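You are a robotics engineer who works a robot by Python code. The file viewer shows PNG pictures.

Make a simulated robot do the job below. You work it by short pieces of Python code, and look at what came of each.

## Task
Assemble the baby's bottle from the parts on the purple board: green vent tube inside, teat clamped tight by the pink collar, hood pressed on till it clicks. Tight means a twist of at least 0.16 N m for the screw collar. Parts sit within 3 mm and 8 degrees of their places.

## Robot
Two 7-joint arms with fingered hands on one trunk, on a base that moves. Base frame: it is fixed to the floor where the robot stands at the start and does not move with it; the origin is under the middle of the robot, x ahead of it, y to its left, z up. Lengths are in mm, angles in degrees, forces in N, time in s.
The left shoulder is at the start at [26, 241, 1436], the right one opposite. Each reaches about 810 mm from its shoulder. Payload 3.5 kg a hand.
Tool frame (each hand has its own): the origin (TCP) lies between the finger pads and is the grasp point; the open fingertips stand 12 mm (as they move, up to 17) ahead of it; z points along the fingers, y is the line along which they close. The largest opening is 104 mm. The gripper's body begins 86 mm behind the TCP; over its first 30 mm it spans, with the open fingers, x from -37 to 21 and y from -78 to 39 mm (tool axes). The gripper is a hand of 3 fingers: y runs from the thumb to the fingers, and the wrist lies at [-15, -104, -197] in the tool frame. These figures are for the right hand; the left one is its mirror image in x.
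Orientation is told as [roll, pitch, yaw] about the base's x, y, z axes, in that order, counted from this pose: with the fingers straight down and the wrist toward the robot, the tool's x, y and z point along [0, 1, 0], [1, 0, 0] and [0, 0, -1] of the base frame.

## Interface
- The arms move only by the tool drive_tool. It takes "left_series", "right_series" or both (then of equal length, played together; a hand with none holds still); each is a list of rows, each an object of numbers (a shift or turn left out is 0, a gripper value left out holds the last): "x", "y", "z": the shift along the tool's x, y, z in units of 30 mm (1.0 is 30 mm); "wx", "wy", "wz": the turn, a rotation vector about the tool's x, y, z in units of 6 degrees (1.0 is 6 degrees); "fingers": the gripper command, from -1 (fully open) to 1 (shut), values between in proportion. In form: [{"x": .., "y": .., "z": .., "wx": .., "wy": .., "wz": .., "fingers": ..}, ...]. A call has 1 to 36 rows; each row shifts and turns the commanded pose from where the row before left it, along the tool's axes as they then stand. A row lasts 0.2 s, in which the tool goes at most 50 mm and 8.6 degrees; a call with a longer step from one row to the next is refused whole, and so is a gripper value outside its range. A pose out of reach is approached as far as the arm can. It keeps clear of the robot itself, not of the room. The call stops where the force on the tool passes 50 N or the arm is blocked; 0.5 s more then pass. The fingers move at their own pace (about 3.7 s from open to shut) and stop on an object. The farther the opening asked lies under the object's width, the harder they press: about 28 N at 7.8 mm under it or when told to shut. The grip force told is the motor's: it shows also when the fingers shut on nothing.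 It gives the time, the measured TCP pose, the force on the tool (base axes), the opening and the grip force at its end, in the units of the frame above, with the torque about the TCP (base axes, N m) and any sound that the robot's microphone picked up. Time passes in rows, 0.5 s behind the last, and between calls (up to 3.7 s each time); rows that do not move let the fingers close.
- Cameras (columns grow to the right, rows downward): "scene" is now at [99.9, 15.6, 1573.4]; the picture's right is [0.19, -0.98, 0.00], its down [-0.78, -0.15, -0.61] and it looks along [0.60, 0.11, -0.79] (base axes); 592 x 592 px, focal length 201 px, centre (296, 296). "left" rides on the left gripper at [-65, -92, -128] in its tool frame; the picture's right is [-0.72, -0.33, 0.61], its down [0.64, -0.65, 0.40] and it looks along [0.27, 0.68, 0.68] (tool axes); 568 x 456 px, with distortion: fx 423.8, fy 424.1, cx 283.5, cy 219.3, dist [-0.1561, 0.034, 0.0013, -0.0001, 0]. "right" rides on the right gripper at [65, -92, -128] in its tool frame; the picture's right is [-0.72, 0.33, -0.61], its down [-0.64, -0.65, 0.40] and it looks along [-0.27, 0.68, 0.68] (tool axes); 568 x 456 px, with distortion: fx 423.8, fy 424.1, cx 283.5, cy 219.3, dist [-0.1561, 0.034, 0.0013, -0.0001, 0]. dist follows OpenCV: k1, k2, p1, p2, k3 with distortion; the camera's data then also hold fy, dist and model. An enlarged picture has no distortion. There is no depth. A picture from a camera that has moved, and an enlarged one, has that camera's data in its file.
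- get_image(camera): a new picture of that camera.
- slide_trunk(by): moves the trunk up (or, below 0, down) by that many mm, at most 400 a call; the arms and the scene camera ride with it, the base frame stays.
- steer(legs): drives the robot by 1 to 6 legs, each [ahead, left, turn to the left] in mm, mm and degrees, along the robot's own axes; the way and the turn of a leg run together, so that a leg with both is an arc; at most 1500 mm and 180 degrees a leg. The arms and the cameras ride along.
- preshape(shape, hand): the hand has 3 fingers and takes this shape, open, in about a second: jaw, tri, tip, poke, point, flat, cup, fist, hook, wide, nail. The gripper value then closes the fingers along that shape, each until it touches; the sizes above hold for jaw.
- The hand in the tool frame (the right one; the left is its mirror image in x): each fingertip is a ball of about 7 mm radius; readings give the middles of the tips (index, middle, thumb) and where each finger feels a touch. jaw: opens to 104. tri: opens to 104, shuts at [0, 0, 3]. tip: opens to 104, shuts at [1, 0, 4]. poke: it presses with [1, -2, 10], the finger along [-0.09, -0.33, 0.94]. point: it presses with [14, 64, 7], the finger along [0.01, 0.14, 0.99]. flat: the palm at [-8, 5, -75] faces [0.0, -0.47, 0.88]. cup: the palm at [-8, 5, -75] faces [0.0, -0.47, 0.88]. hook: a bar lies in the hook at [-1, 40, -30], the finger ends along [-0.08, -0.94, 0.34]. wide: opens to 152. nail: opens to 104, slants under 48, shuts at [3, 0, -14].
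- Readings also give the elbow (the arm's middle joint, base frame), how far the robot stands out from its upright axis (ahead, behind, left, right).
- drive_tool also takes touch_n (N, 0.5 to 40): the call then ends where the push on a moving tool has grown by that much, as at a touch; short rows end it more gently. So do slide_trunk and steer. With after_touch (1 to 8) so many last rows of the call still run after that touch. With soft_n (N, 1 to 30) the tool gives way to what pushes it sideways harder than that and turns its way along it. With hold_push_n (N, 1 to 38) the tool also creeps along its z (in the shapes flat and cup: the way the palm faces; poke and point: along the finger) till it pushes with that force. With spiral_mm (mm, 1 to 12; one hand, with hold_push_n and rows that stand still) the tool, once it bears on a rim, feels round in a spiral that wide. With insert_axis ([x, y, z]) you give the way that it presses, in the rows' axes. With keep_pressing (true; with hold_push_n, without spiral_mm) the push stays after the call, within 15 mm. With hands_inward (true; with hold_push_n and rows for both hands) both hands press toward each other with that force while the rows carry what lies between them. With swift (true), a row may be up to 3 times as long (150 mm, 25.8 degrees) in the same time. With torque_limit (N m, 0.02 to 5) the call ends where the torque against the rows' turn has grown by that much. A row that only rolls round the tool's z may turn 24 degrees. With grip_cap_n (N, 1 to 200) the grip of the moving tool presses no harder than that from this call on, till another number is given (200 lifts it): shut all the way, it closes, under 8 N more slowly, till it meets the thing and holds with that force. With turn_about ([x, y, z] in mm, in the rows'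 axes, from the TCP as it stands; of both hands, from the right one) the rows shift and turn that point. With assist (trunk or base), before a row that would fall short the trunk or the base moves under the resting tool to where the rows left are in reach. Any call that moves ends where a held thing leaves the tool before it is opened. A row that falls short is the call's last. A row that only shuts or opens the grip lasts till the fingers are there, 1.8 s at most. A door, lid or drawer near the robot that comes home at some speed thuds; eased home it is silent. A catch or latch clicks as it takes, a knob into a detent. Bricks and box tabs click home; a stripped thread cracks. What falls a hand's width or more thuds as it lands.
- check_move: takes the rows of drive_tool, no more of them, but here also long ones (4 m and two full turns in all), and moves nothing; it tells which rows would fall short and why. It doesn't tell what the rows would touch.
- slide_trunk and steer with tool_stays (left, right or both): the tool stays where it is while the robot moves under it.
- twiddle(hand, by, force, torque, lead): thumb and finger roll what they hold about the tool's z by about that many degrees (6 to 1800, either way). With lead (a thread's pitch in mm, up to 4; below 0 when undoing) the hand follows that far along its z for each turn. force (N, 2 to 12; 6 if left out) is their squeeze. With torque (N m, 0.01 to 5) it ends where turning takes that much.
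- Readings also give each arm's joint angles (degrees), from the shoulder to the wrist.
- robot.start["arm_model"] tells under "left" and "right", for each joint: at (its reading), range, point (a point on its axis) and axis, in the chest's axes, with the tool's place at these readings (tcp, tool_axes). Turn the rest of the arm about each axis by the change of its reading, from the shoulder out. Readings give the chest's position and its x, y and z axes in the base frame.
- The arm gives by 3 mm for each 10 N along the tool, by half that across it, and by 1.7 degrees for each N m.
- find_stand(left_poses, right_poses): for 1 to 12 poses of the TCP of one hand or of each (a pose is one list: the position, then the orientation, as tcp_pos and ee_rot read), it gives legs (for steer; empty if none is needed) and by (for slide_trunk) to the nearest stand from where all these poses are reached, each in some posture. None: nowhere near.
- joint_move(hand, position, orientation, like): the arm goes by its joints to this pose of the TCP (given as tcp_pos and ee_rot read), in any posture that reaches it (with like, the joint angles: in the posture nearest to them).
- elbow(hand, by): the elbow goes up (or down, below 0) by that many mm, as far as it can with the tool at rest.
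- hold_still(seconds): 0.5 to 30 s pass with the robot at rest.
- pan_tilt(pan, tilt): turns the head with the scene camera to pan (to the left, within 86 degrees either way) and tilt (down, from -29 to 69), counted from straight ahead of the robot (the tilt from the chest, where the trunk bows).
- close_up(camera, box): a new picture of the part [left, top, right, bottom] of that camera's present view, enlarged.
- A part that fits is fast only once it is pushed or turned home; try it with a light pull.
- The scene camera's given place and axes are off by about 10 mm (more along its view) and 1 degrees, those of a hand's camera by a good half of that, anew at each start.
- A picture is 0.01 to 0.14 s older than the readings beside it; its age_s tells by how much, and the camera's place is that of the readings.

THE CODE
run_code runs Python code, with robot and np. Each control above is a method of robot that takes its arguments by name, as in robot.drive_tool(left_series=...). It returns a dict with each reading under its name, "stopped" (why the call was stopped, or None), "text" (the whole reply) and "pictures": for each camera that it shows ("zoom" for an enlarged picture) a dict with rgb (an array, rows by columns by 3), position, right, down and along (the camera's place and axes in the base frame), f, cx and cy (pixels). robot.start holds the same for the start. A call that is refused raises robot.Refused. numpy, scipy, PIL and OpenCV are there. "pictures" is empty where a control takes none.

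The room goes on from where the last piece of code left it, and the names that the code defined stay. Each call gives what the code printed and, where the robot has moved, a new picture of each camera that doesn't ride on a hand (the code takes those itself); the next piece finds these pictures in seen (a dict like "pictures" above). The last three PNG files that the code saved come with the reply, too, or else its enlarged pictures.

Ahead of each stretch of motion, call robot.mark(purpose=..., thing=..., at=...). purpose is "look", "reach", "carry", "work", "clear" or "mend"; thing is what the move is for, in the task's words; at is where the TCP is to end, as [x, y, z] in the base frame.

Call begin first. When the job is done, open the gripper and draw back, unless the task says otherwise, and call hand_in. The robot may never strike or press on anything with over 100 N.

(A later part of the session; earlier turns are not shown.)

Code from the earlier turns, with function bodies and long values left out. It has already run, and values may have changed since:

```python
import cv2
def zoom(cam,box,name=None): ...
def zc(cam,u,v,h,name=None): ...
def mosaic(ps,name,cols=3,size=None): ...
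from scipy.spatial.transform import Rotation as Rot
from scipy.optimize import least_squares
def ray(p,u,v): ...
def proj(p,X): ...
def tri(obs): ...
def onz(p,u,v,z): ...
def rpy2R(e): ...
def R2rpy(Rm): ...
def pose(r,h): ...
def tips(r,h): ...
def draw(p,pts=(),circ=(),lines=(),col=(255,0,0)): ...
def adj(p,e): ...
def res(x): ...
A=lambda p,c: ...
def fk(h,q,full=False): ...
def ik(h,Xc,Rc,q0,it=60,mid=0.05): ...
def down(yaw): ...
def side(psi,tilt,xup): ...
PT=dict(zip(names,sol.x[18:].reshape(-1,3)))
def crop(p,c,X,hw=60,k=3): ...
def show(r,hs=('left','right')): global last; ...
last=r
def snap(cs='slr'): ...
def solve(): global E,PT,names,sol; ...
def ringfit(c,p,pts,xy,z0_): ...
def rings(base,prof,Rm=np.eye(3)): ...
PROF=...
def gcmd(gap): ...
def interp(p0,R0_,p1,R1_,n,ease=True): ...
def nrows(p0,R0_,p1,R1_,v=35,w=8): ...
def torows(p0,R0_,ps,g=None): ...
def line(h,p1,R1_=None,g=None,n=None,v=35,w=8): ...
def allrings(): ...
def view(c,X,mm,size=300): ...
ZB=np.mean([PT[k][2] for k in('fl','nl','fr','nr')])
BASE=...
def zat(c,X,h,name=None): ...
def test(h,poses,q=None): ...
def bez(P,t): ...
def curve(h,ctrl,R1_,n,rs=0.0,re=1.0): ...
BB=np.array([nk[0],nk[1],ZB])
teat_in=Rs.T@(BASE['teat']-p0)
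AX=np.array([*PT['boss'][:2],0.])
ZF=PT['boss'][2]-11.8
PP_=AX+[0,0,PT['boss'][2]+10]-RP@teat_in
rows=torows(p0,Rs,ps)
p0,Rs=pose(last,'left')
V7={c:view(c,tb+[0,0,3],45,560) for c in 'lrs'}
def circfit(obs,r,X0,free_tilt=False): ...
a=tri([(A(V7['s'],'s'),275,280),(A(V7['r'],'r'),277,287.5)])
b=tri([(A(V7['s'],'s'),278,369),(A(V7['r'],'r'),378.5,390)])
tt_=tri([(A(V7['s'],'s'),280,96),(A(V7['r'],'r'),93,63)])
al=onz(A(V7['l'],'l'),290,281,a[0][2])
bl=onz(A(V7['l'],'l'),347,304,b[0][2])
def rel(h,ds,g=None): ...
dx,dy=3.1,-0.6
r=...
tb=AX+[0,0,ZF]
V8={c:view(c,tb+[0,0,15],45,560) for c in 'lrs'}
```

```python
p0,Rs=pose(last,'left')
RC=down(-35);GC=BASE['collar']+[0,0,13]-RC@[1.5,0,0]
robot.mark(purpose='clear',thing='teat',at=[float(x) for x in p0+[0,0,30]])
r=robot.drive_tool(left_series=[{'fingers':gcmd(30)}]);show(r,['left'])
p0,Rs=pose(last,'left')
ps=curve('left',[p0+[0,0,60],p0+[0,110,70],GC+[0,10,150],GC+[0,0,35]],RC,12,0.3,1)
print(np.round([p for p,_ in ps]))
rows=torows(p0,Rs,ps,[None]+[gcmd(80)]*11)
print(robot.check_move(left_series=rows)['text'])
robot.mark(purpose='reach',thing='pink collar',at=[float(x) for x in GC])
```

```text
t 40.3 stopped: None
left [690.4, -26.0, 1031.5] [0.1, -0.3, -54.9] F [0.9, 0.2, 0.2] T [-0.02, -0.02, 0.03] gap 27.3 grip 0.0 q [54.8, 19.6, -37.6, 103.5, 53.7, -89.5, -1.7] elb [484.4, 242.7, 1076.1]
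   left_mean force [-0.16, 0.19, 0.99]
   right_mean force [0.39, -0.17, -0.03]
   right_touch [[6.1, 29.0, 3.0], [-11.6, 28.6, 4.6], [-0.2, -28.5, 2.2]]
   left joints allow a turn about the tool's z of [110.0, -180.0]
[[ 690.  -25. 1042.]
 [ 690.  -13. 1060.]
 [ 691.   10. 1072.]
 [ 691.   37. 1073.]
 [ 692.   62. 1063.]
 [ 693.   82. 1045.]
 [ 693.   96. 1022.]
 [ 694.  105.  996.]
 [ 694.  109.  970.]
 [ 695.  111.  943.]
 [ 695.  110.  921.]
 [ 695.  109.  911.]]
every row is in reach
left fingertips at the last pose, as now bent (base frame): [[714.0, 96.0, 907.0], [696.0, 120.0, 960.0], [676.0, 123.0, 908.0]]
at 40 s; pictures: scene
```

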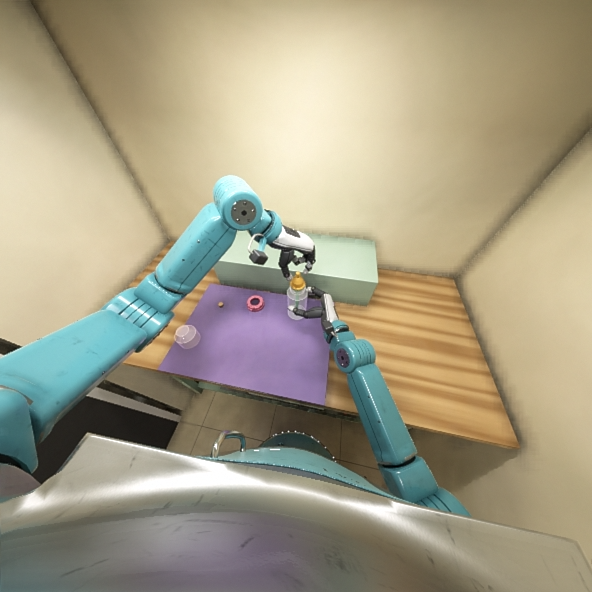

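```python
RC=down(-50);GC=BASE['collar']+[0,0,13]-RC@[1.5,0,0]
ps=curve('left',[p0+[0,0,50],p0+[0,0,70],p0+[0,120,70],GC+[0,10,150],GC+[0,0,35]],RC,12,0.3,1)
print(np.round([p for p,_ in ps[:5]]))
r=robot.drive_tool(left_series=torows(p0,Rs,ps,[None]+[gcmd(90)]*11));show(r,['left'])
r=robot.preshape(shape='jaw',hand='left');show(r,['left']);print(GC,r['left_fingertips'])
snap()
V9={c:view(c,PT['col'],mm,500) for c,mm in(('l',35),('s',70),('r',70))}
TL=tips(last,'left')
mosaic([draw(A(p,c),list(TL)+[PT['col']],lines=rings(BASE['collar'],PROF['collar'])) for c,p in V9.items()]+[view('r',tb+[0,0,15],45,500)],'A',2)
```

```text
[[ 690.  -26. 1043.]
 [ 690.  -22. 1065.]
 [ 691.    1. 1082.]
 [ 691.   29. 1081.]
 [ 692.   56. 1070.]]
t 43.1 stopped: None
left [696.6, 108.4, 909.7] [-0.3, 0.1, -50.5] F [-0.4, 0.7, 0.6] T [-0.01, 0.01, -0.03] gap 92.7 grip 0.1 q [34.5, 33.8, -26.7, 98.8, 57.1, -74.4, -20.9] elb [395.8, 312.1, 1036.1]
   right_touch [[5.6, 29.5, 3.3], [-10.6, 28.6, 4.4], [-0.1, -27.3, 2.0]]
   left joints allow a turn about the tool's z of [150.0, -130.0]
t 44.0 stopped: None
left [696.5, 108.5, 909.8] [-0.3, 0.2, -50.5] F [-0.3, 0.2, 0.5] T [0.02, 0.01, -0.01] gap 98.7 grip 0.0 q [34.5, 33.8, -26.7, 98.9, 57.1, -74.5, -20.9] elb [395.8, 312.1, 1036.1]
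   right_touch [[6.2, 29.3, 3.3], [-11.1, 28.6, 5.0], [0.2, -28.0, 1.2]]
[694.4  109.74 875.6 ] [[-5.2, 58.0, 2.8], [10.7, 51.7, 4.6], [0.8, -58.8, 2.2]]
at 44 s; pictures: scene, A.png
```

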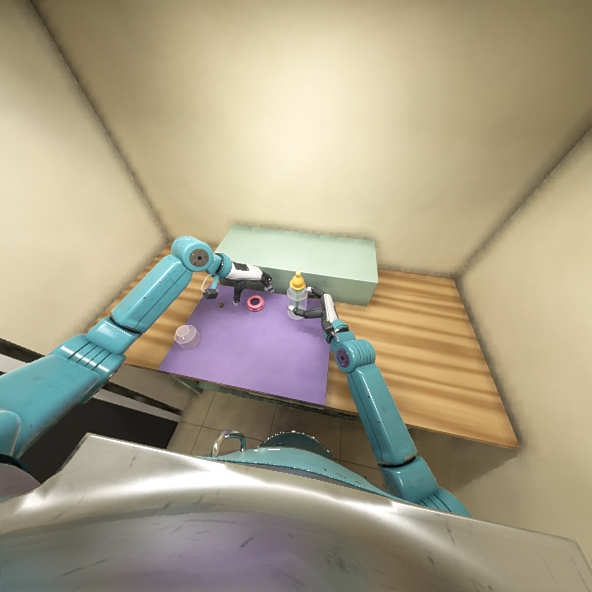

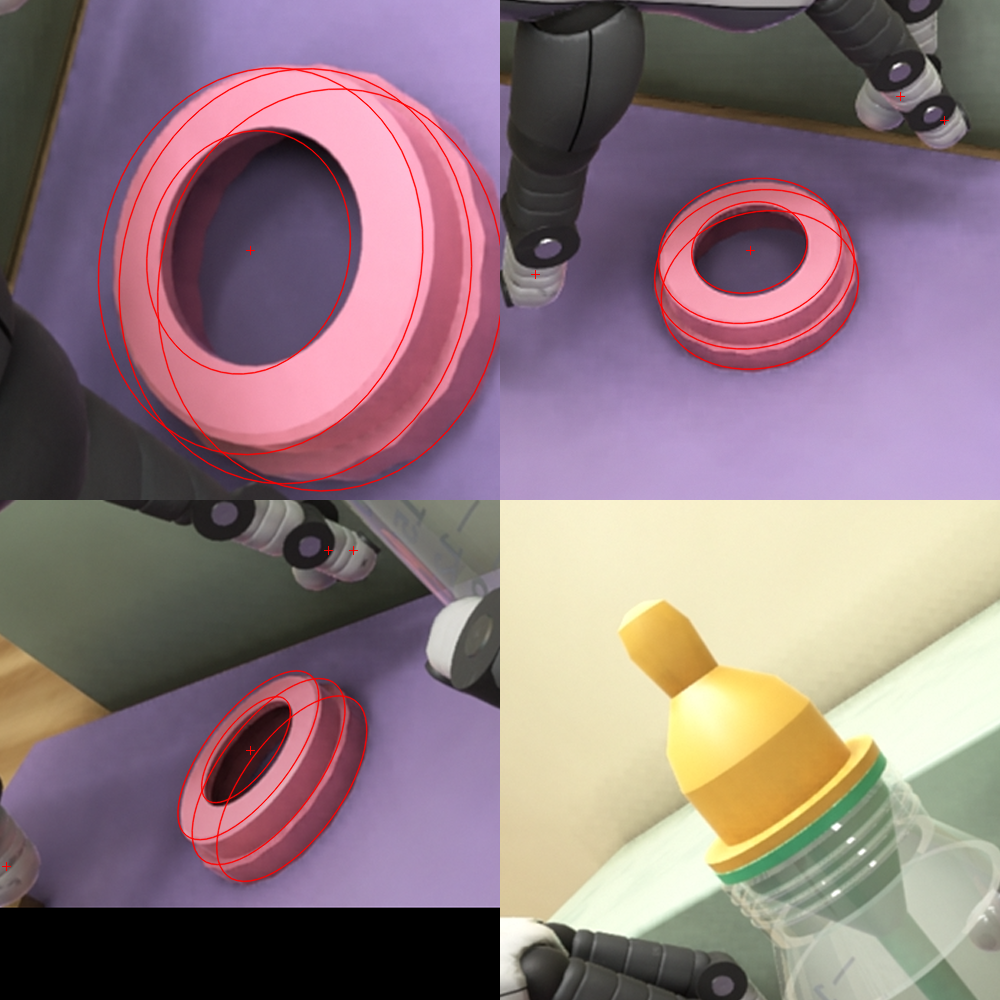

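```python
cl=onz(A(V9['l'],'l'),262,246,881.3);print(cl,PT['col'])
cc=(cl+PT['col'])/2;GC=np.array([cc[0],cc[1],ZB+13])-RC@[1.5,0,0]
r=robot.drive_tool(left_series=line('left',GC,RC,gcmd(68),n=7),touch_n=3);show(r,['left']);print(GC,r['left_fingertips'])
snap();TL=tips(last,'left')
mosaic([draw(A(view(c,PT['col']-[0,0,8],55,560),c),list(TL)) for c in 'lrs'],'A',3)
```

```text
[693.21 110.08 881.3 ] [695.55 110.7  880.43]
t 45.9 stopped: None
left [692.2, 109.3, 877.1] [0.1, -0.2, -50.0] F [-0.4, 0.1, 0.2] T [0.01, -0.01, 0.03] gap 67.7 grip 0.0 q [30.9, 33.6, -27.3, 97.2, 55.4, -69.7, -22.9] elb [382.7, 311.7, 1025.6]
   right_touch [[6.1, 28.6, 2.9], [-10.5, 29.1, 5.2], [0.2, -28.2, 2.2]]
   left joints allow a turn about the tool's z of [150.0, -140.0]
[693.23 109.43 875.6 ] [[-5.7, 41.2, 4.2], [11.0, 41.2, 4.6], [-0.4, -41.4, 3.0]]
at 46 s; pictures: scene, A.png
```

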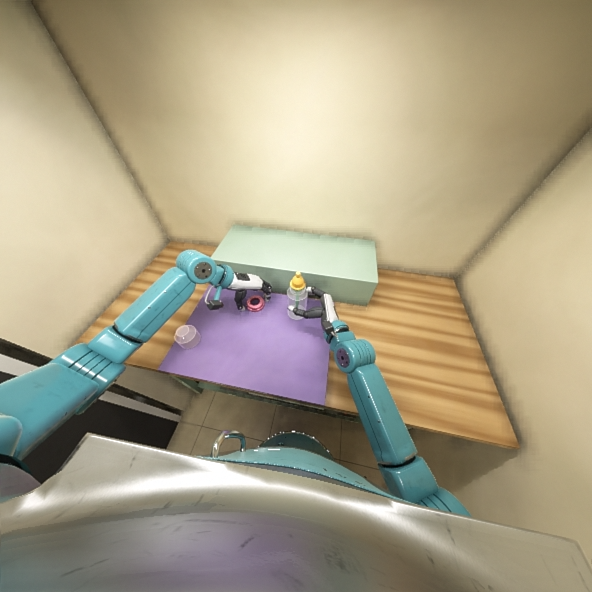

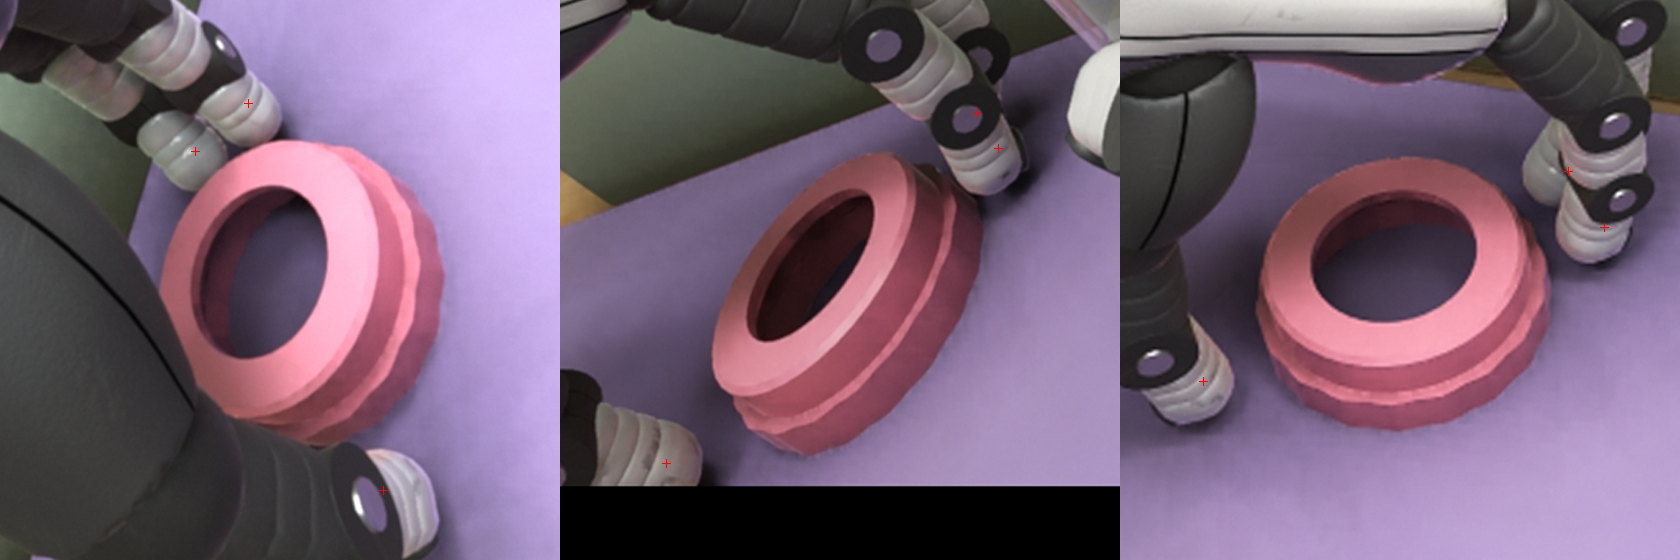

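```python
r=robot.drive_tool(left_series=rel('left',[(0.8,0.2,-1)])+[{'fingers':1}],grip_cap_n=18);show(r,['left']);print(r['left_fingertips'])
snap();TL=tips(last,'left')
V10={c:view(c,PT['col']-[0,0,8],45,560) for c in 'lrs'}
PROF['collar']=[(28,0),(28,9.5),(25.4,17.7),(16,18.7)]
mosaic([draw(A(p,c),lines=rings(BASE['collar'],PROF['collar'][-1:]+PROF['collar'][:1])) for c,p in V10.items()],'A',3)
```

```text
t 47.6 stopped: None
left [691.6, 109.8, 875.9] [0.0, -0.1, -49.5] F [-1.0, -0.3, 3.0] T [0.08, 0.09, 0.04] gap 48.1 grip 18.1 q [30.9, 33.4, -27.3, 97.1, 54.9, -69.7, -22.4] elb [385.2, 313.3, 1029.4]
   left_touch [[-6.2, 26.3, 4.5], [10.0, 25.7, 3.7], [0.9, -29.6, 6.0]]
   right_touch [[5.2, 28.5, 3.0], [-11.3, 29.1, 5.0], [0.1, -28.5, 2.6]]
   left joints allow a turn about the tool's z of [150.0, -140.0]
[[-6.0, 30.8, 4.4], [11.9, 30.5, 4.0], [0.5, -32.9, 3.8]]
at 48 s; pictures: scene, A.png
```

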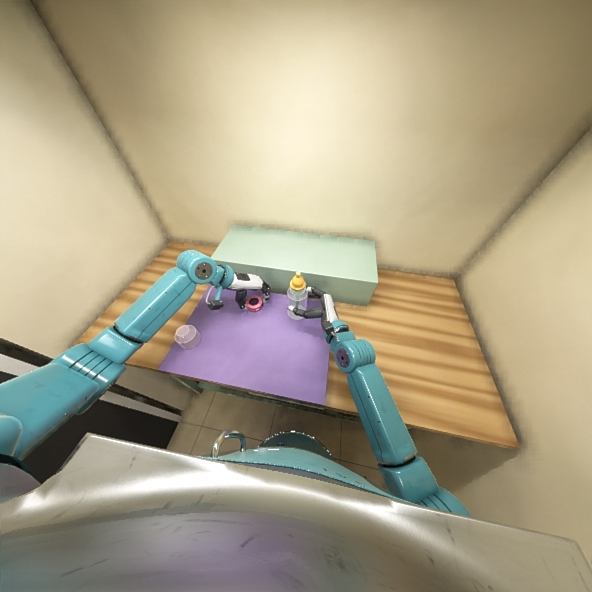

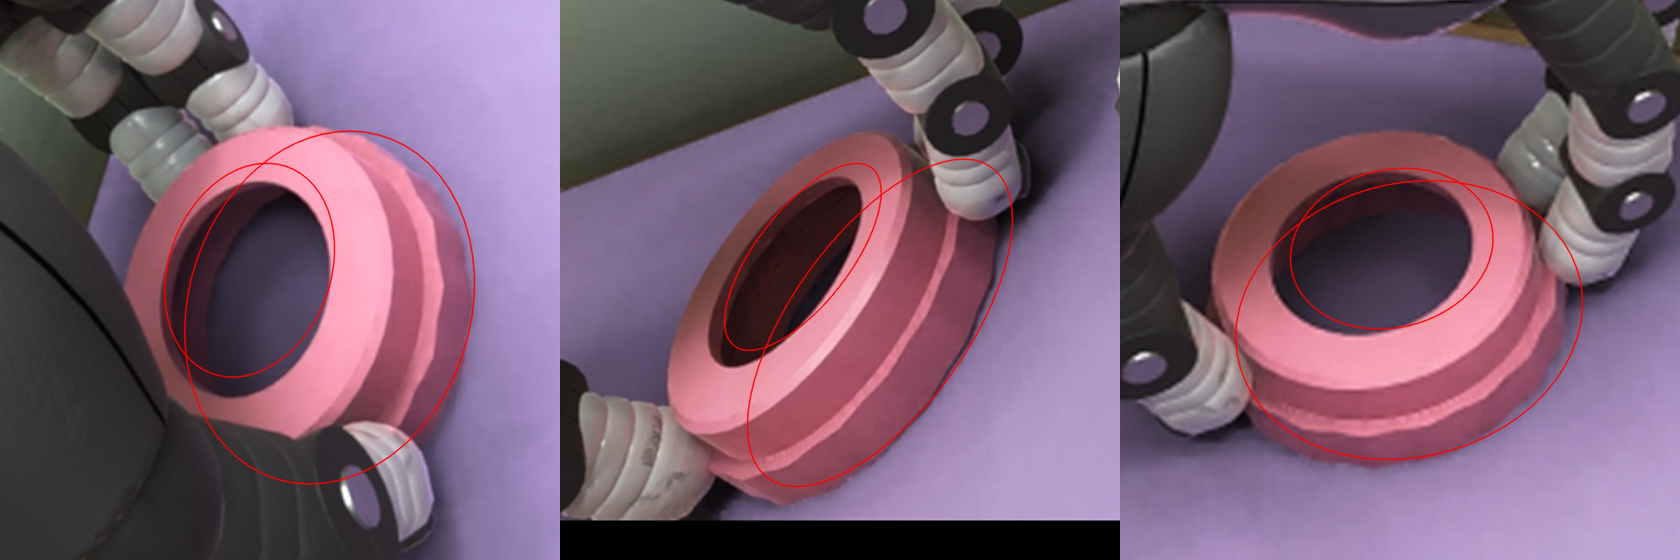

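```python
p0,Rs=pose(last,'left')
c1=onz(A(V10['l'],'l'),246,290,881.3);c2=tri([(A(V10['r'],'r'),225,272),(A(V10['s'],'s'),252,252)]);print(c1,c2,Rs.T@(c1-p0),Rs.T@(c2[0]-p0))
col_in=np.array([1.8,-0.7,-5.5])
Y0=45;RS0=down(Y0)
P1=AX+[0,0,1044]-RS0@col_in
ps=curve('left',[p0+[0,0,120],p0+[0,0,230],P1+[0,60,65],P1+[0,0,50],P1+[0,0,22]],RS0,17,0.12,1)+[(P1+[0,0,z],RS0) for z in(11,4,0)]
print(np.round([p for p,_ in ps]))
rows=torows(p0,Rs,ps);print(max(np.linalg.norm([r_['wx'],r_['wy'],r_['wz']])*6 for r_ in rows))
P2=P1-[0,0,42]
print(robot.check_move(left_series=torows(p0,Rs,ps+[(P2,RS0)]+[(P2,down(Y0-15*k)) for k in range(1,13)]))['text'])
test('left',[(str(i),p,Rm) for i,(p,Rm) in enumerate(ps[::3]+[(P2,down(Y0-20*k)) for k in range(0,10)])])
```

```text
[694.21 114.25 881.3 ] (array([693.33, 113.41, 881.47]), [0.5, 0.5]) [ 4.87 -1.68 -5.4 ] [ 3.66 -1.61 -5.57]
[[ 692.  110.  884.]
 [ 692.  110.  901.]
 [ 692.  109.  921.]
 [ 692.  109.  942.]
 [ 692.  108.  962.]
 [ 692.  105.  982.]
 [ 691.  102. 1003.]
 [ 691.   97. 1023.]
 [ 691.   89. 1042.]
 [ 691.   79. 1059.]
 [ 691.   64. 1074.]
 [ 691.   46. 1084.]
 [ 690.   26. 1088.]
 [ 690.    6. 1086.]
 [ 690.  -13. 1080.]
 [ 690.  -25. 1068.]
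 [ 690.  -27. 1060.]
 [ 690.  -27. 1050.]
 [ 690.  -27. 1042.]
 [ 690.  -27. 1038.]]
6.973143472117407
every row is in reach
left fingertips at the last pose, as now bent (base frame): [[664.0, -43.0, 991.0], [676.0, -56.0, 991.0], [713.0, -3.0, 992.0]]
0      [ 31.  34. -27.  98.  55. -71. -21.] 0.0 0.0 tcp [692. 110. 884.] elbow [ 385.  313. 1027.] wrist [ 635.  199. 1081.] cam [ 582.  138. 1012.]
1      [ 34.  34. -25. 108.  50. -79.  -5.] 0.0 0.0 tcp [692. 109. 942.] elbow [ 395.  317. 1037.] wrist [ 621.  188. 1139.] cam [ 579.  118. 1069.]
2      [ 40.  31. -26. 117.  37. -94.  21.] 0.0 0.0 tcp [ 691.  102. 1003.] elbow [ 420.  300. 1044.] wrist [ 598.  151. 1200.] cam [ 583.   71. 1131.]
3      [  57.   30.  -41.  119.   33. -108.   52.] 0.0 0.0 tcp [ 691.   79. 1059.] elbow [ 474.  293. 1098.] wrist [ 586.   91. 1256.] cam [ 601.   11. 1187.]
4      [  88.   27.  -74.  111.   50. -111.   95.] 0.0 0.0 tcp [ 690.   26. 1088.] elbow [ 530.  266. 1219.] wrist [ 588.   -0. 1285.] cam [ 631.  -69. 1216.]
5      [ 105.   12.  -98.   97.   69. -105.  124.] 0.0 0.0 tcp [ 690.  -25. 1068.] elbow [ 546.  188. 1294.] wrist [ 602.  -84. 1266.] cam [ 666. -135. 1196.]
6      [ 103.   10. -100.   95.   68. -104.  128.] 0.0 0.0 tcp [ 690.  -27. 1042.] elbow [ 548.  180. 1283.] wrist [ 605.  -90. 1240.] cam [ 671. -138. 1170.]
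7      [  97.   10. -101.   94.   62. -103.  129.] 0.0 0.0 tcp [690. -27. 996.] elbow [ 551.  179. 1248.] wrist [ 605.  -90. 1194.] cam [ 671. -138. 1124.]
8      [  96.   16. -101.  103.   54.  -94.  114.] 0.0 0.0 tcp [690. -27. 996.] elbow [ 546.  214. 1245.] wrist [ 589.  -58. 1194.] cam [ 634. -125. 1124.]
9      [ 94.  24. -99. 109.  49. -84.  96.] 0.0 0.0 tcp [690. -27. 996.] elbow [ 536.  251. 1238.] wrist [ 585.  -21. 1194.] cam [ 604. -100. 1124.]
10     [ 92.  30. -97. 111.  49. -70.  75.] 0.0 0.0 tcp [690. -27. 996.] elbow [ 523.  283. 1230.] wrist [ 593.   14. 1194.] cam [ 584.  -66. 1124.]
11     [ 91.  35. -94. 109.  57. -57.  49.] 0.0 0.0 tcp [690. -27. 996.] elbow [ 512.  304. 1224.] wrist [ 613.   45. 1194.] cam [ 577.  -28. 1124.]
12     [ 89.  36. -92. 103.  74. -49.  16.] 0.0 0.0 tcp [690. -27. 996.] elbow [ 508.  311. 1220.] wrist [ 642.   67. 1194.] cam [ 584.   11. 1124.]
13     [ 86.  34. -87.  93.  94. -53. -20.] 0.0 0.0 tcp [690. -27. 996.] elbow [ 511.  302. 1207.] wrist [ 677.   78. 1194.] cam [ 603.   45. 1124.]
14     [ 82.  29. -80.  82. 105. -66. -48.] 0.0 0.0 tcp [690. -27. 996.] elbow [ 520.  278. 1190.] wrist [ 714.   76. 1194.] cam [ 633.   70. 1124.]
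15     [ 81.  21. -75.  69. 109. -81. -71.] 0.0 0.0 tcp [690. -27. 996.] elbow [ 533.  240. 1183.] wrist [ 748.   61. 1194.] cam [ 670.   84. 1124.]
16     [ 82.  12. -73.  54. 108. -96. -92.] 0.0 0.0 tcp [690. -27. 996.] elbow [ 543.  193. 1186.] wrist [ 774.   36. 1194.] cam [ 709.   84. 1124.]
at 48 s; pictures: scene
```

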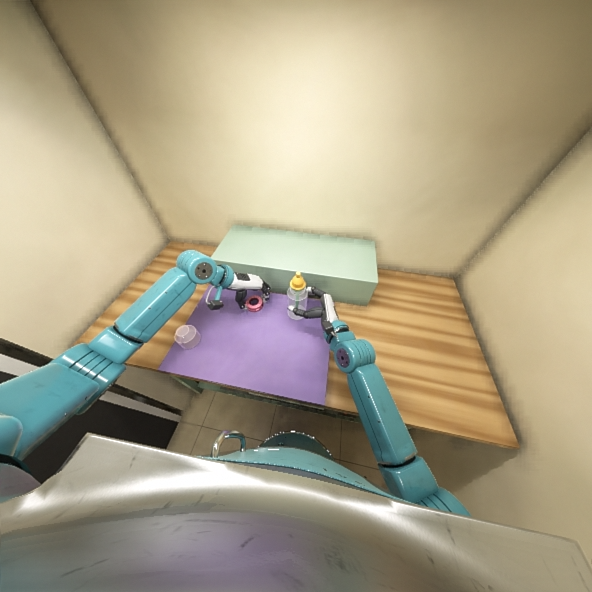

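```python
col_in=np.array([3.0,-1.3,-5.5])
Y0=40;RS0=down(Y0)
P1=AX+[0,0,1046]-RS0@col_in
ps=curve('left',[p0+[0,0,120],p0+[0,0,230],P1+[0,60,60],P1+[0,0,45],P1+[0,0,20]],RS0,15,0.12,1)+[(P1+[0,0,z],RS0) for z in(10,3,0)]
robot.mark(purpose='carry',thing='pink collar',at=[float(x) for x in P1-[0,0,42]])
r=robot.drive_tool(left_series=torows(p0,Rs,ps));show(r);print(P1,r['left_fingertips'],r['chest position'])
snap()
p0,Rs=pose(last,'left');ct=p0+Rs@col_in
V11={c:view(c,ct-[0,0,18],50,560) for c in 'lrs'}
mosaic([draw(A(V11[c],c),lines=rings(ct-[0,0,18.7],PROF['collar'][-1:]+PROF['collar'][:1])+rings(tb,PROF['teat'][:1]+PROF['teat'][-1:])) for c in 'lrs']+list(V11.values()),'A',3)
```

```text
t 51.5 stopped: None
left [689.9, -26.4, 1042.0] [0.3, -0.1, 39.9] F [0.1, 0.4, 0.3] T [-0.01, -0.03, -0.01] gap 45.5 grip 17.9 q [93.9, 12.0, -90.0, 97.0, 57.0, -110.5, 119.3] elb [552.0, 189.6, 1241.5]
right [686.4, -27.4, 928.1] [74.7, 0.0, -18.2] F [0.7, 0.2, -0.2] T [0.0, -0.02, 0.02] gap 49.8 grip 16.0 q [6.0, -2.4, -25.8, 98.1, 19.6, -23.4, 58.9] elb [275.1, -296.8, 950.5]
   left_touch [[-5.3, 25.0, 3.9], [9.3, 26.0, 3.8], [-0.7, -27.8, 4.7]]
   right_touch [[5.9, 28.1, 2.8], [-10.8, 28.7, 5.4], [0.3, -27.8, 2.3]]
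   left joints allow a turn about the tool's z of [210.0, -90.0]
[ 691.14  -27.93 1040.5 ] [[-7.0, 28.8, 3.7], [11.0, 30.1, 4.3], [-1.0, -31.4, 2.3]] [228.1, -82.3, 1250.1]
at 52 s; pictures: scene, A.png
```

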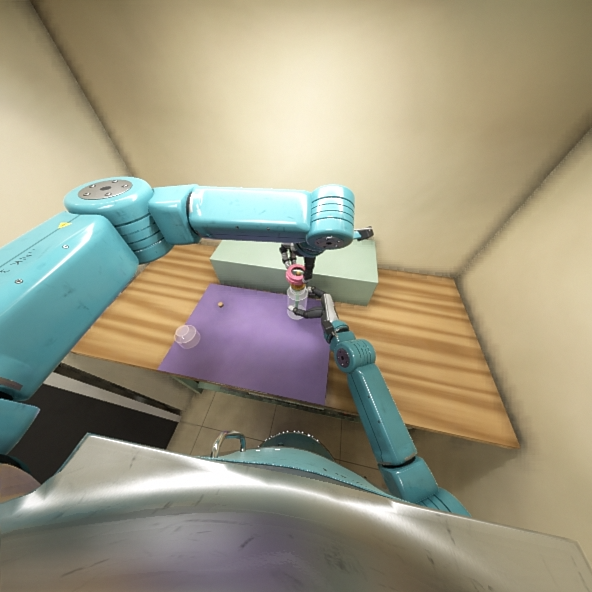

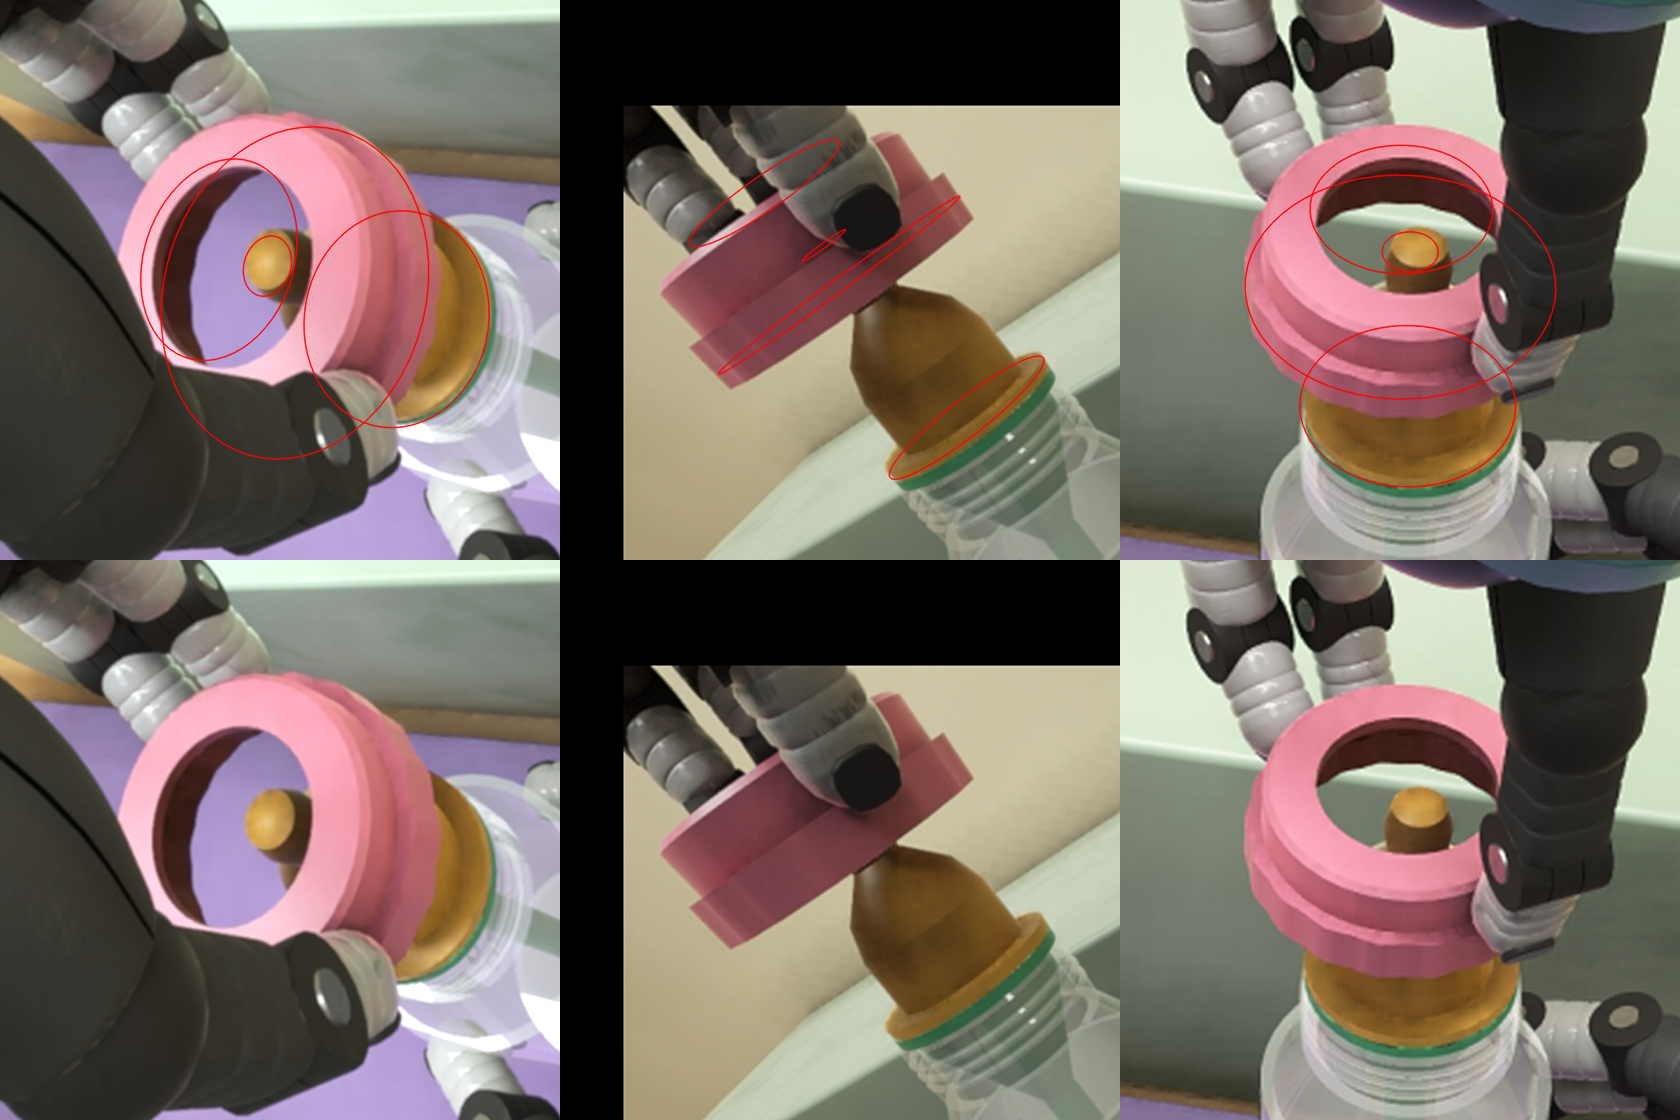

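```python
from scipy.ndimage import map_coordinates,gaussian_filter
def edges(p,C,Rm,r,win,thr=6,n=90):
    im=gaussian_filter(p['rgb'].astype(float),(1,1,0));t=np.linspace(0,2*np.pi,n,endpoint=False)
    P=lambda t:proj(p,C+np.stack([r*np.cos(t),r*np.sin(t),0*t],1)@Rm.T)
    U=P(t);T=P(t+.01)-U;N=np.stack([-T[:,1],T[:,0]],1);N/=np.linalg.norm(N,axis=1)[:,None]
    s=np.arange(-win,win+.01,.5);out=[]
    for ti,u,nn in zip(t,U,N):
        Q=u+s[:,None]*nn
        v=np.stack([map_coordinates(im[...,k],[Q[:,1],Q[:,0]],order=1,mode='nearest') for k in range(3)],1)
        g=np.linalg.norm(np.gradient(v,.5,axis=0),axis=1);k=g.argmax()
        if g[k]>thr and 0<k<len(s)-1:out.append((ti,*Q[k],*nn))
    return np.array(out).reshape(-1,5)
def fitcirc(items,x0,tilt=True,wins=(10,6,4,3)):
    x=np.r_[x0,[0,0]][:5].astype(float)
    RM=lambda x:Rot.from_rotvec(np.radians([x[3],x[4],0])).as_matrix()
    for w in wins:
        Es=[edges(p,x[:3]+RM(x)[:,2]*z,RM(x),r,w) for p,r,z in items]
        def f(y):
            out=[]
            for (p,r,z),e in zip(items,Es):
                t=e[:,0];U=proj(p,y[:3]+np.stack([r*np.cos(t),r*np.sin(t),0*t+z],1)@RM(y).T)
                out+=list(((U-e[:,1:3])*e[:,3:5]).sum(1))
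            return np.r_[out,y[3:]*(0.01 if tilt else 100)]
        s=least_squares(f,x,loss='soft_l1',f_scale=.7);x=s.x
    return x,round(float(np.median(np.abs(s.fun))),2),RM(x)
Vs,Vr,Vl=[A(V11[c],c) for c in 'srl']
g=tri([(Vs,288,226),(Vr,215,209)]);print(g,tri([(Vs,288,226),(Vl,232,267)]))
a=fitcirc([(Vs,16,0)],g[0]);print('s',a[:2])
b=fitcirc([(Vl,16,0)],onz(Vl,232,267,g[0][2]));print('l',b[:2])
c=fitcirc([(Vs,16,0),(Vr,27.8,-18.9)],np.r_[g[0],a[0][3:]]);print('sr',c[:2])
d=fitcirc([(Vs,16,0),(Vl,16,0),(Vr,27.8,-18.9)],c[0]);print('srl',d[:2])
print('tip',tri([(Vs,299,247),(Vl,271,260)]))
mosaic([draw(V,lines=rings(c[0][:3]-c[2][:,2]*18.7,PROF['collar'],c[2])) for V in(Vl,Vr,Vs)],'A',3)
```

```text
(array([ 685.07,  -26.01, 1044.74]), [0.6, 0.6]) (array([ 685.96,  -26.4 , 1044.32]), [0.0, 0.0])
s (array([ 684.53,  -26.44, 1046.11,    3.03,   -2.84]), 0.04)
l (array([ 686.52,  -25.09, 1044.06,    2.85,   -2.93]), 0.05)
sr (array([ 686.12,  -26.18, 1044.52,    3.19,   -3.07]), 0.34)
srl (array([ 686.24,  -25.91, 1044.62,    3.36,   -3.26]), 0.68)
tip (array([ 688.95,  -27.94, 1036.59]), [0.2, 0.2])
at 52 s; pictures: A.png
```

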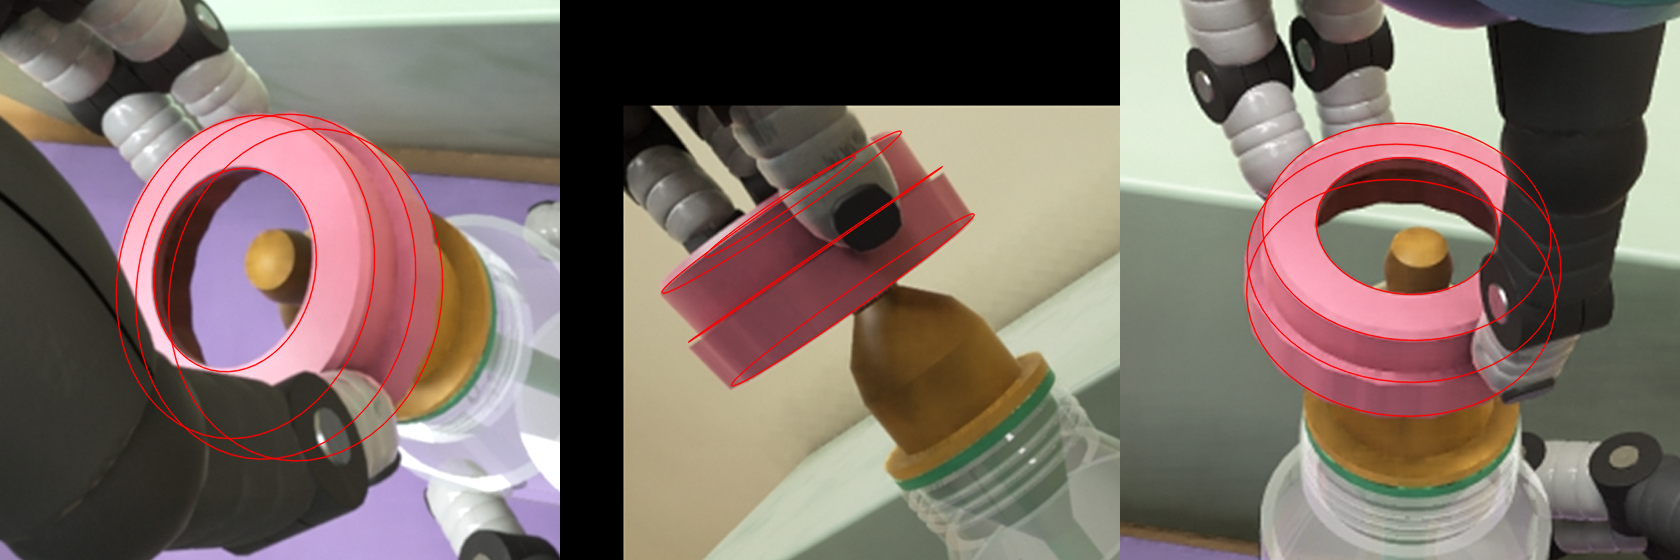

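```python
W={c:A(view(c,tb-[0,0,5],36,560),c) for c in 'rs'};Wb=A(view('s',BB+[0,0,40],70,560),'s')
f1=fitcirc([(W['s'],20.5,0),(W['r'],20.5,0),(W['s'],20.5,-2.6),(W['r'],20.5,-2.6)],[688.2,-26.9,992.5],False,(6,4,3));print('flange',f1[:2])
f2=fitcirc([(Wb,29,0)],[687.5,-26,ZB+.5],False,(5,3));print('base',f2[:2])
mosaic([draw(W[c],lines=rings(f1[0][:3],[(20.5,2.5),(20.5,-2.6),(15.1,14),(29,-32.2)])) for c in 'rs']+[draw(Wb,lines=rings([687.6,-25.8,ZB],[(29,0)]))],'A',3)
```

```text
flange (array([687.51, -27.45, 992.83,   0.  ,   0.  ]), 0.75)
base (array([691.05, -24.84, 859.63,  -0.  ,  -0.  ]), 0.49)
at 52 s; pictures: A.png
```

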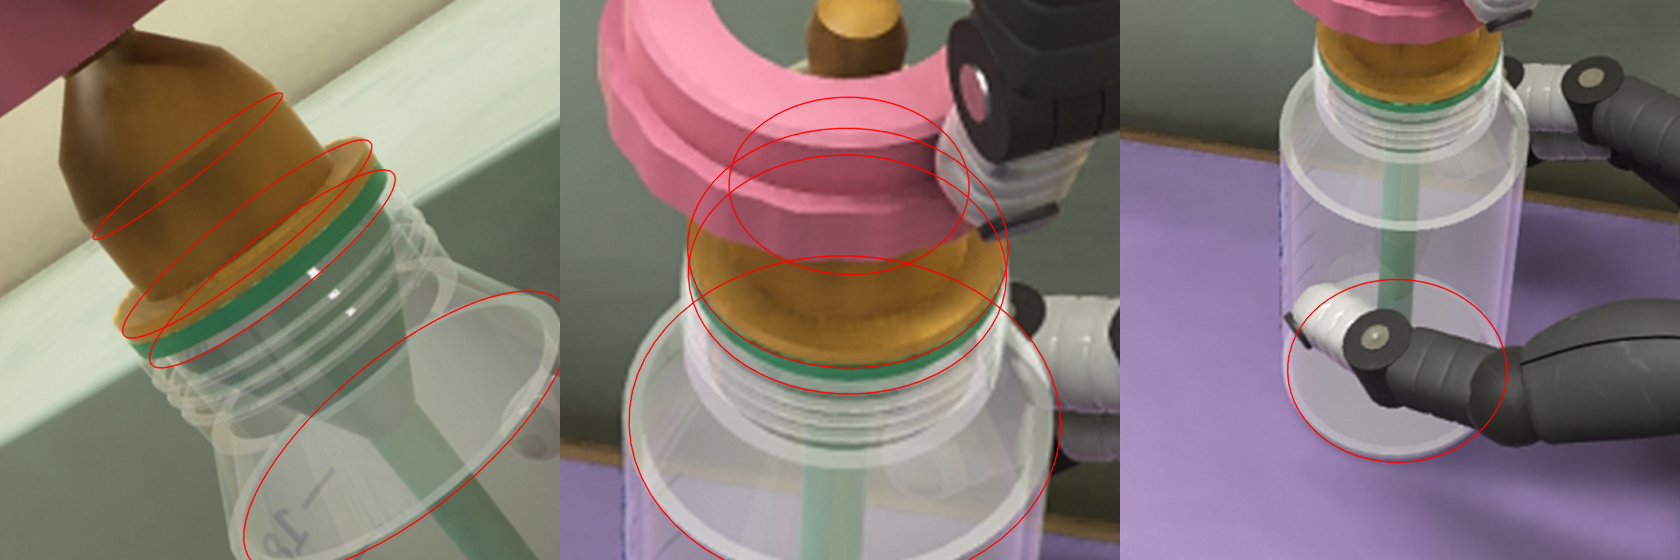

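```python
fl,e=tri([(W['r'],237.5,230.5),(W['s'],287.5,232)]);print(fl,e)
RA=Rot.from_rotvec(np.radians([1.0,0.2,0])).as_matrix();UA=RA[:,2]
axis=lambda z:fl+UA*(z-fl[2])/UA[2]
p0,Rs=pose(last,'left');ct=np.array([686.1,-26.2,1044.5]);Rc=Rot.from_rotvec(np.radians([3.05,-2.95,0])).as_matrix()
cin=Rs.T@(ct-p0);R1_=RA@Rc.T@Rs
ps=interp(p0,Rs,axis(1031)-R1_@cin,R1_,3,False)+[(axis(z)-R1_@cin,R1_) for z in(1025,1021)]
r=robot.drive_tool(left_series=torows(p0,Rs,ps),touch_n=3);show(r)
snap()
Vl,Vr,Vs=[A(view(c,axis(1010),42,560),c) for c in 'lrs']
a=fitcirc([(Vs,16,0)],axis(1021));print('s',a[:2])
b=fitcirc([(Vl,16,0)],axis(1021),wins=(18,10,6,3));print('l',b[:2])
c=fitcirc([(Vs,16,0),(Vr,27.8,-18.9)],axis(1021));print('sr',c[:2],axis(1021))
mosaic([draw(V,lines=rings(c[0][:3]-c[2][:,2]*18.7,PROF['collar'][:1]+PROF['collar'][-1:],c[2])) for V in(Vl,Vr,Vs)],'A',3)
```

```text
[688.23 -26.9  996.46] [0.5, 0.5]
t 53.0 stopped: None
left [693.9, -30.0, 1016.7] [0.6, 3.2, 40.0] F [0.0, 0.0, -0.3] T [0.01, -0.01, 0.02] gap 45.6 grip 17.6 q [96.3, 12.1, -96.6, 94.4, 62.0, -102.1, 120.8] elb [546.7, 195.1, 1251.3]
right [686.6, -27.4, 928.1] [74.5, 0.0, -18.3] F [-0.3, 0.0, 0.1] T [-0.03, -0.02, -0.02] gap 49.8 grip 16.3 q [6.0, -2.3, -25.9, 97.9, 19.6, -23.2, 58.9] elb [275.3, -297.6, 946.4]
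   left_touch [[-4.3, 25.1, 4.1], [9.0, 24.7, 4.3], [0.0, -27.8, 4.0]]
   right_touch [[6.0, 29.3, 2.7], [-11.3, 29.3, 5.4], [-0.1, -27.9, 1.5]]
   left joints allow a turn about the tool's z of [200.0, -90.0]
s (array([ 689.77,  -27.15, 1018.73,    1.07,   -0.53]), 0.21)
l (array([ 690.04,  -30.84, 1024.08,    2.58,    5.31]), 0.75)
sr (array([ 687.43,  -27.55, 1021.23,    1.17,   -0.05]), 0.44) [ 688.32  -27.32 1021.  ]
at 53 s; pictures: scene, A.png
```

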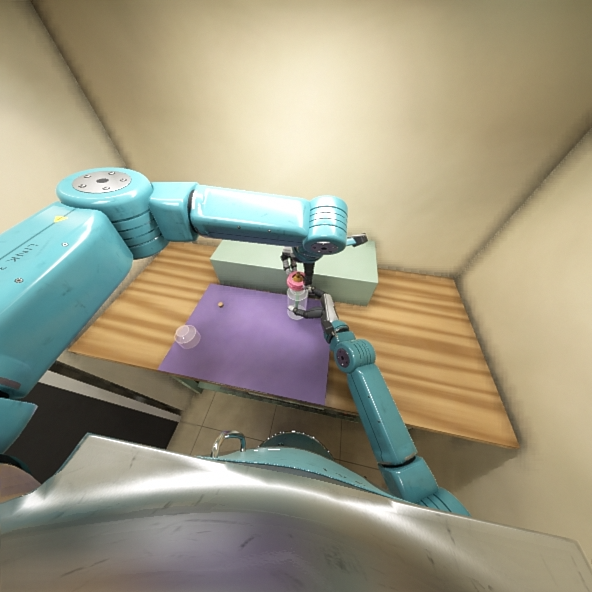

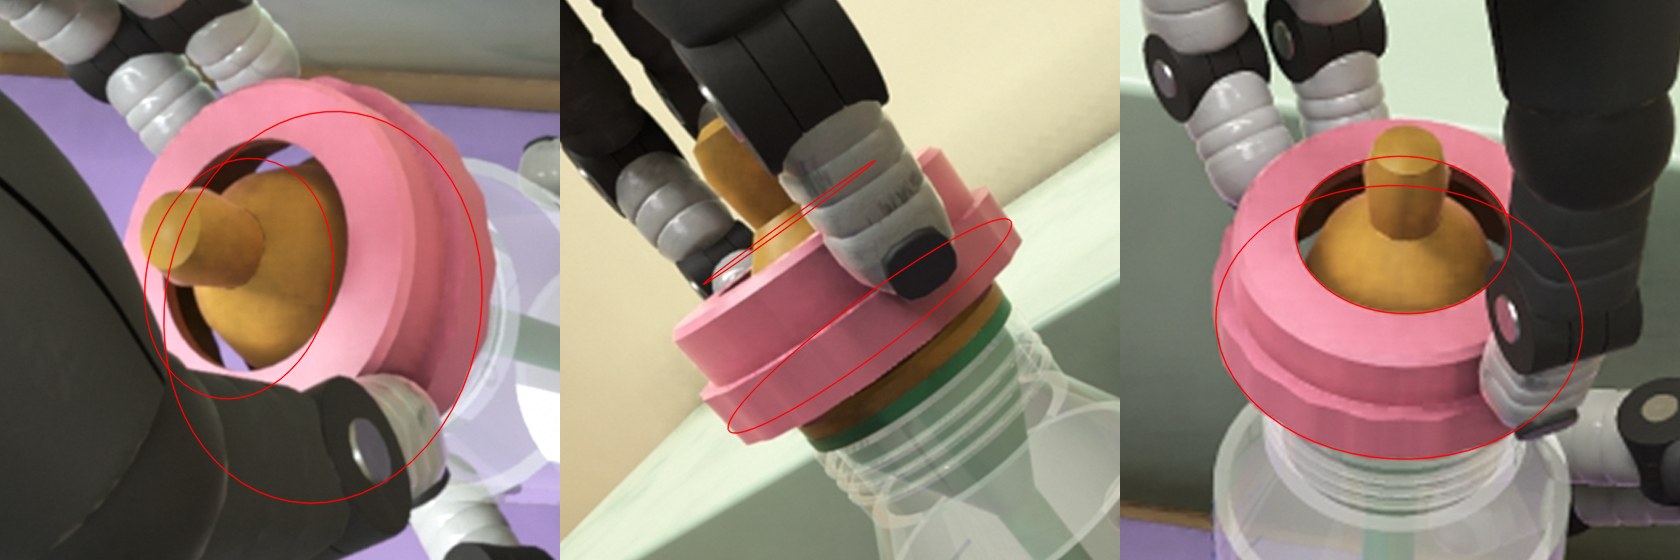

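```python
c=fitcirc([(Vs,16,0),(Vr,27.8,-18.9),(Vr,25.4,-1)],a[0],wins=(5,3));print('sr',c[:2],axis(1019))
print(tri([(Vs,284,237),(Vr,245,244.5)]))
b=fitcirc([(Vl,16,0)],np.r_[onz(Vl,256,255,1019),1,0],wins=(8,5,3));print('l',b[:2],onz(Vl,171,230,1037))
print(onz(Vs,287,150,1037))
mosaic([draw(V,lines=rings(c[0][:3]-c[2][:,2]*18.7,PROF['collar'][:1]+PROF['collar'][-2:],c[2])+rings(fl,[(20.5,-5)])) for V in(Vr,Vs)],'A',2)
```

```text
sr (array([ 690.01,  -27.1 , 1018.46,    1.26,   -0.62]), 0.37) [ 688.31  -27.29 1019.  ]
(array([ 689.42,  -26.7 , 1017.52]), [0.9, 0.9])
l (array([ 690.9 ,  -27.83, 1018.85,    0.23,   -0.53]), 0.31) [ 690.41  -29.05 1037.  ]
[ 689.03  -27.71 1037.  ]
at 53 s; pictures: A.png
```

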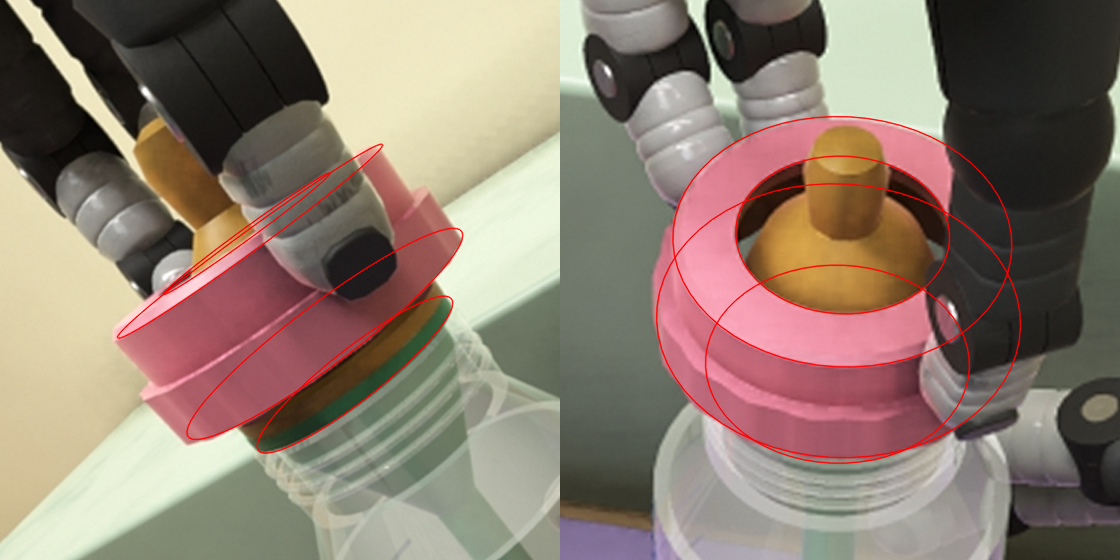

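```python
p0,Rs=pose(last,'left');ct=np.array([689.7,-26.95,1018.3]);cin=Rs.T@(ct-p0);print(cin)
R1_=Rot.from_rotvec(np.radians([0,.7,0])).as_matrix()@Rs
ps=[(axis(z)+[.1,0,0]-R1_@cin,R1_) for z in(1017,1015,1013,1011,1009,1007.5,1006,1004.5,1003,1001.5,1000)]
r=robot.drive_tool(left_series=torows(p0,Rs,ps),touch_n=4);show(r);print(r['text'][:300])
def colmeas(z,name='A'):
    global Vl,Vr,Vs
    snap()
    Vl,Vr,Vs=[A(view(c,axis(1000),42,560),c) for c in 'lrs']
    best=None
    for zz in np.arange(z-4,z+4.1,2):
        c=fitcirc([(Vs,16,0),(Vs,25.4,-1),(Vr,27.8,-18.9),(Vr,25.4,-1),(Vs,27.8,-18.9)],np.r_[axis(zz),1,0],wins=(8,5,3))
        sc=sum(len(edges(p,c[0][:3]+c[2][:,2]*dz,c[2],rr,2)) for p,rr,dz in[(Vs,16,0),(Vs,25.4,-1),(Vr,27.8,-18.9),(Vr,25.4,-1),(Vs,27.8,-18.9)])
        if best is None or sc>best[0]:best=(sc,c)
    c=best[1];print('collar',c[:2],best[0],'axis',axis(c[0][2]))
    mosaic([Vl]+[draw(V,lines=rings(c[0][:3]-c[2][:,2]*18.7,PROF['collar'][:1]+PROF['collar'][-2:],c[2])) for V in(Vr,Vs)],name,3)
    return c
c=colmeas((pose(last,'left')[0]+pose(last,'left')[1]@cin)[2])
```

```text
[ 5.05 -1.34 -1.47]
t 55.8 stopped: stopped in row 11 (left hand): the force on the tool changed by as much as was asked; the commanded pose now lies on the row's line, as far along as the tool got
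left [691.1, -28.3, 1002.8] [1.0, 3.7, 39.8] F [1.6, 0.8, 1.0] T [0.02, -0.04, 0.01] gap 44.9 grip 18.2 q [94.7, 12.0, -97.1, 94.0, 61.2, -101.4, 120.9] elb [548.5, 189.8, 1243.3]
right [686.2, -27.5, 928.2] [74.5, -0.1, -18.3] F [-1.0, -0.8, 1.6] T [-0.01, -0.04, 0.02] gap 49.8 grip 15.5 q [6.0, -2.2, -25.9, 98.0, 19.6, -23.2, 58.9] elb [273.2, -299.1, 947.9]
   left_touch [[-5.1, 25.0, 4.3], [8.6, 25.7, 4.4], [1.6, -26.5, 3.6]]
   right_touch [[4.9, 28.6, 3.3], [-11.1, 28.7, 3.7], [0.1, -28.0, 1.4]]
   left joints allow a turn about the tool's z of [190.0, -80.0]
   stopped in row 11 (left hand) the force on the tool changed by as much as was asked; the commanded pose now lies on the row's line, as far along as the tool got
clock: 55.8
left_tcp_pos: [691.1, -28.3, 1002.8]
left_ee_rot: [1.0, 3.7, 39.8]
left_wrist_force: [1.6, 0.8, 1.0]
left_ft_torque: [0.02, -0.04, 0.01]
left_finger_gap: 44.9
left_gripper_force: 18.2
left_shape: jaw
left_fingertips: [[-7.0, 28.8, 3.7], [10.7, 30.3, 4.0], [0.3, -31.7, 3.1]]
left_touch: [
collar (array([ 687.4 ,  -26.73, 1005.38,    0.57,    0.37]), 0.53) 191 axis [ 688.27  -27.05 1005.38]
at 56 s; pictures: scene, A.png
```

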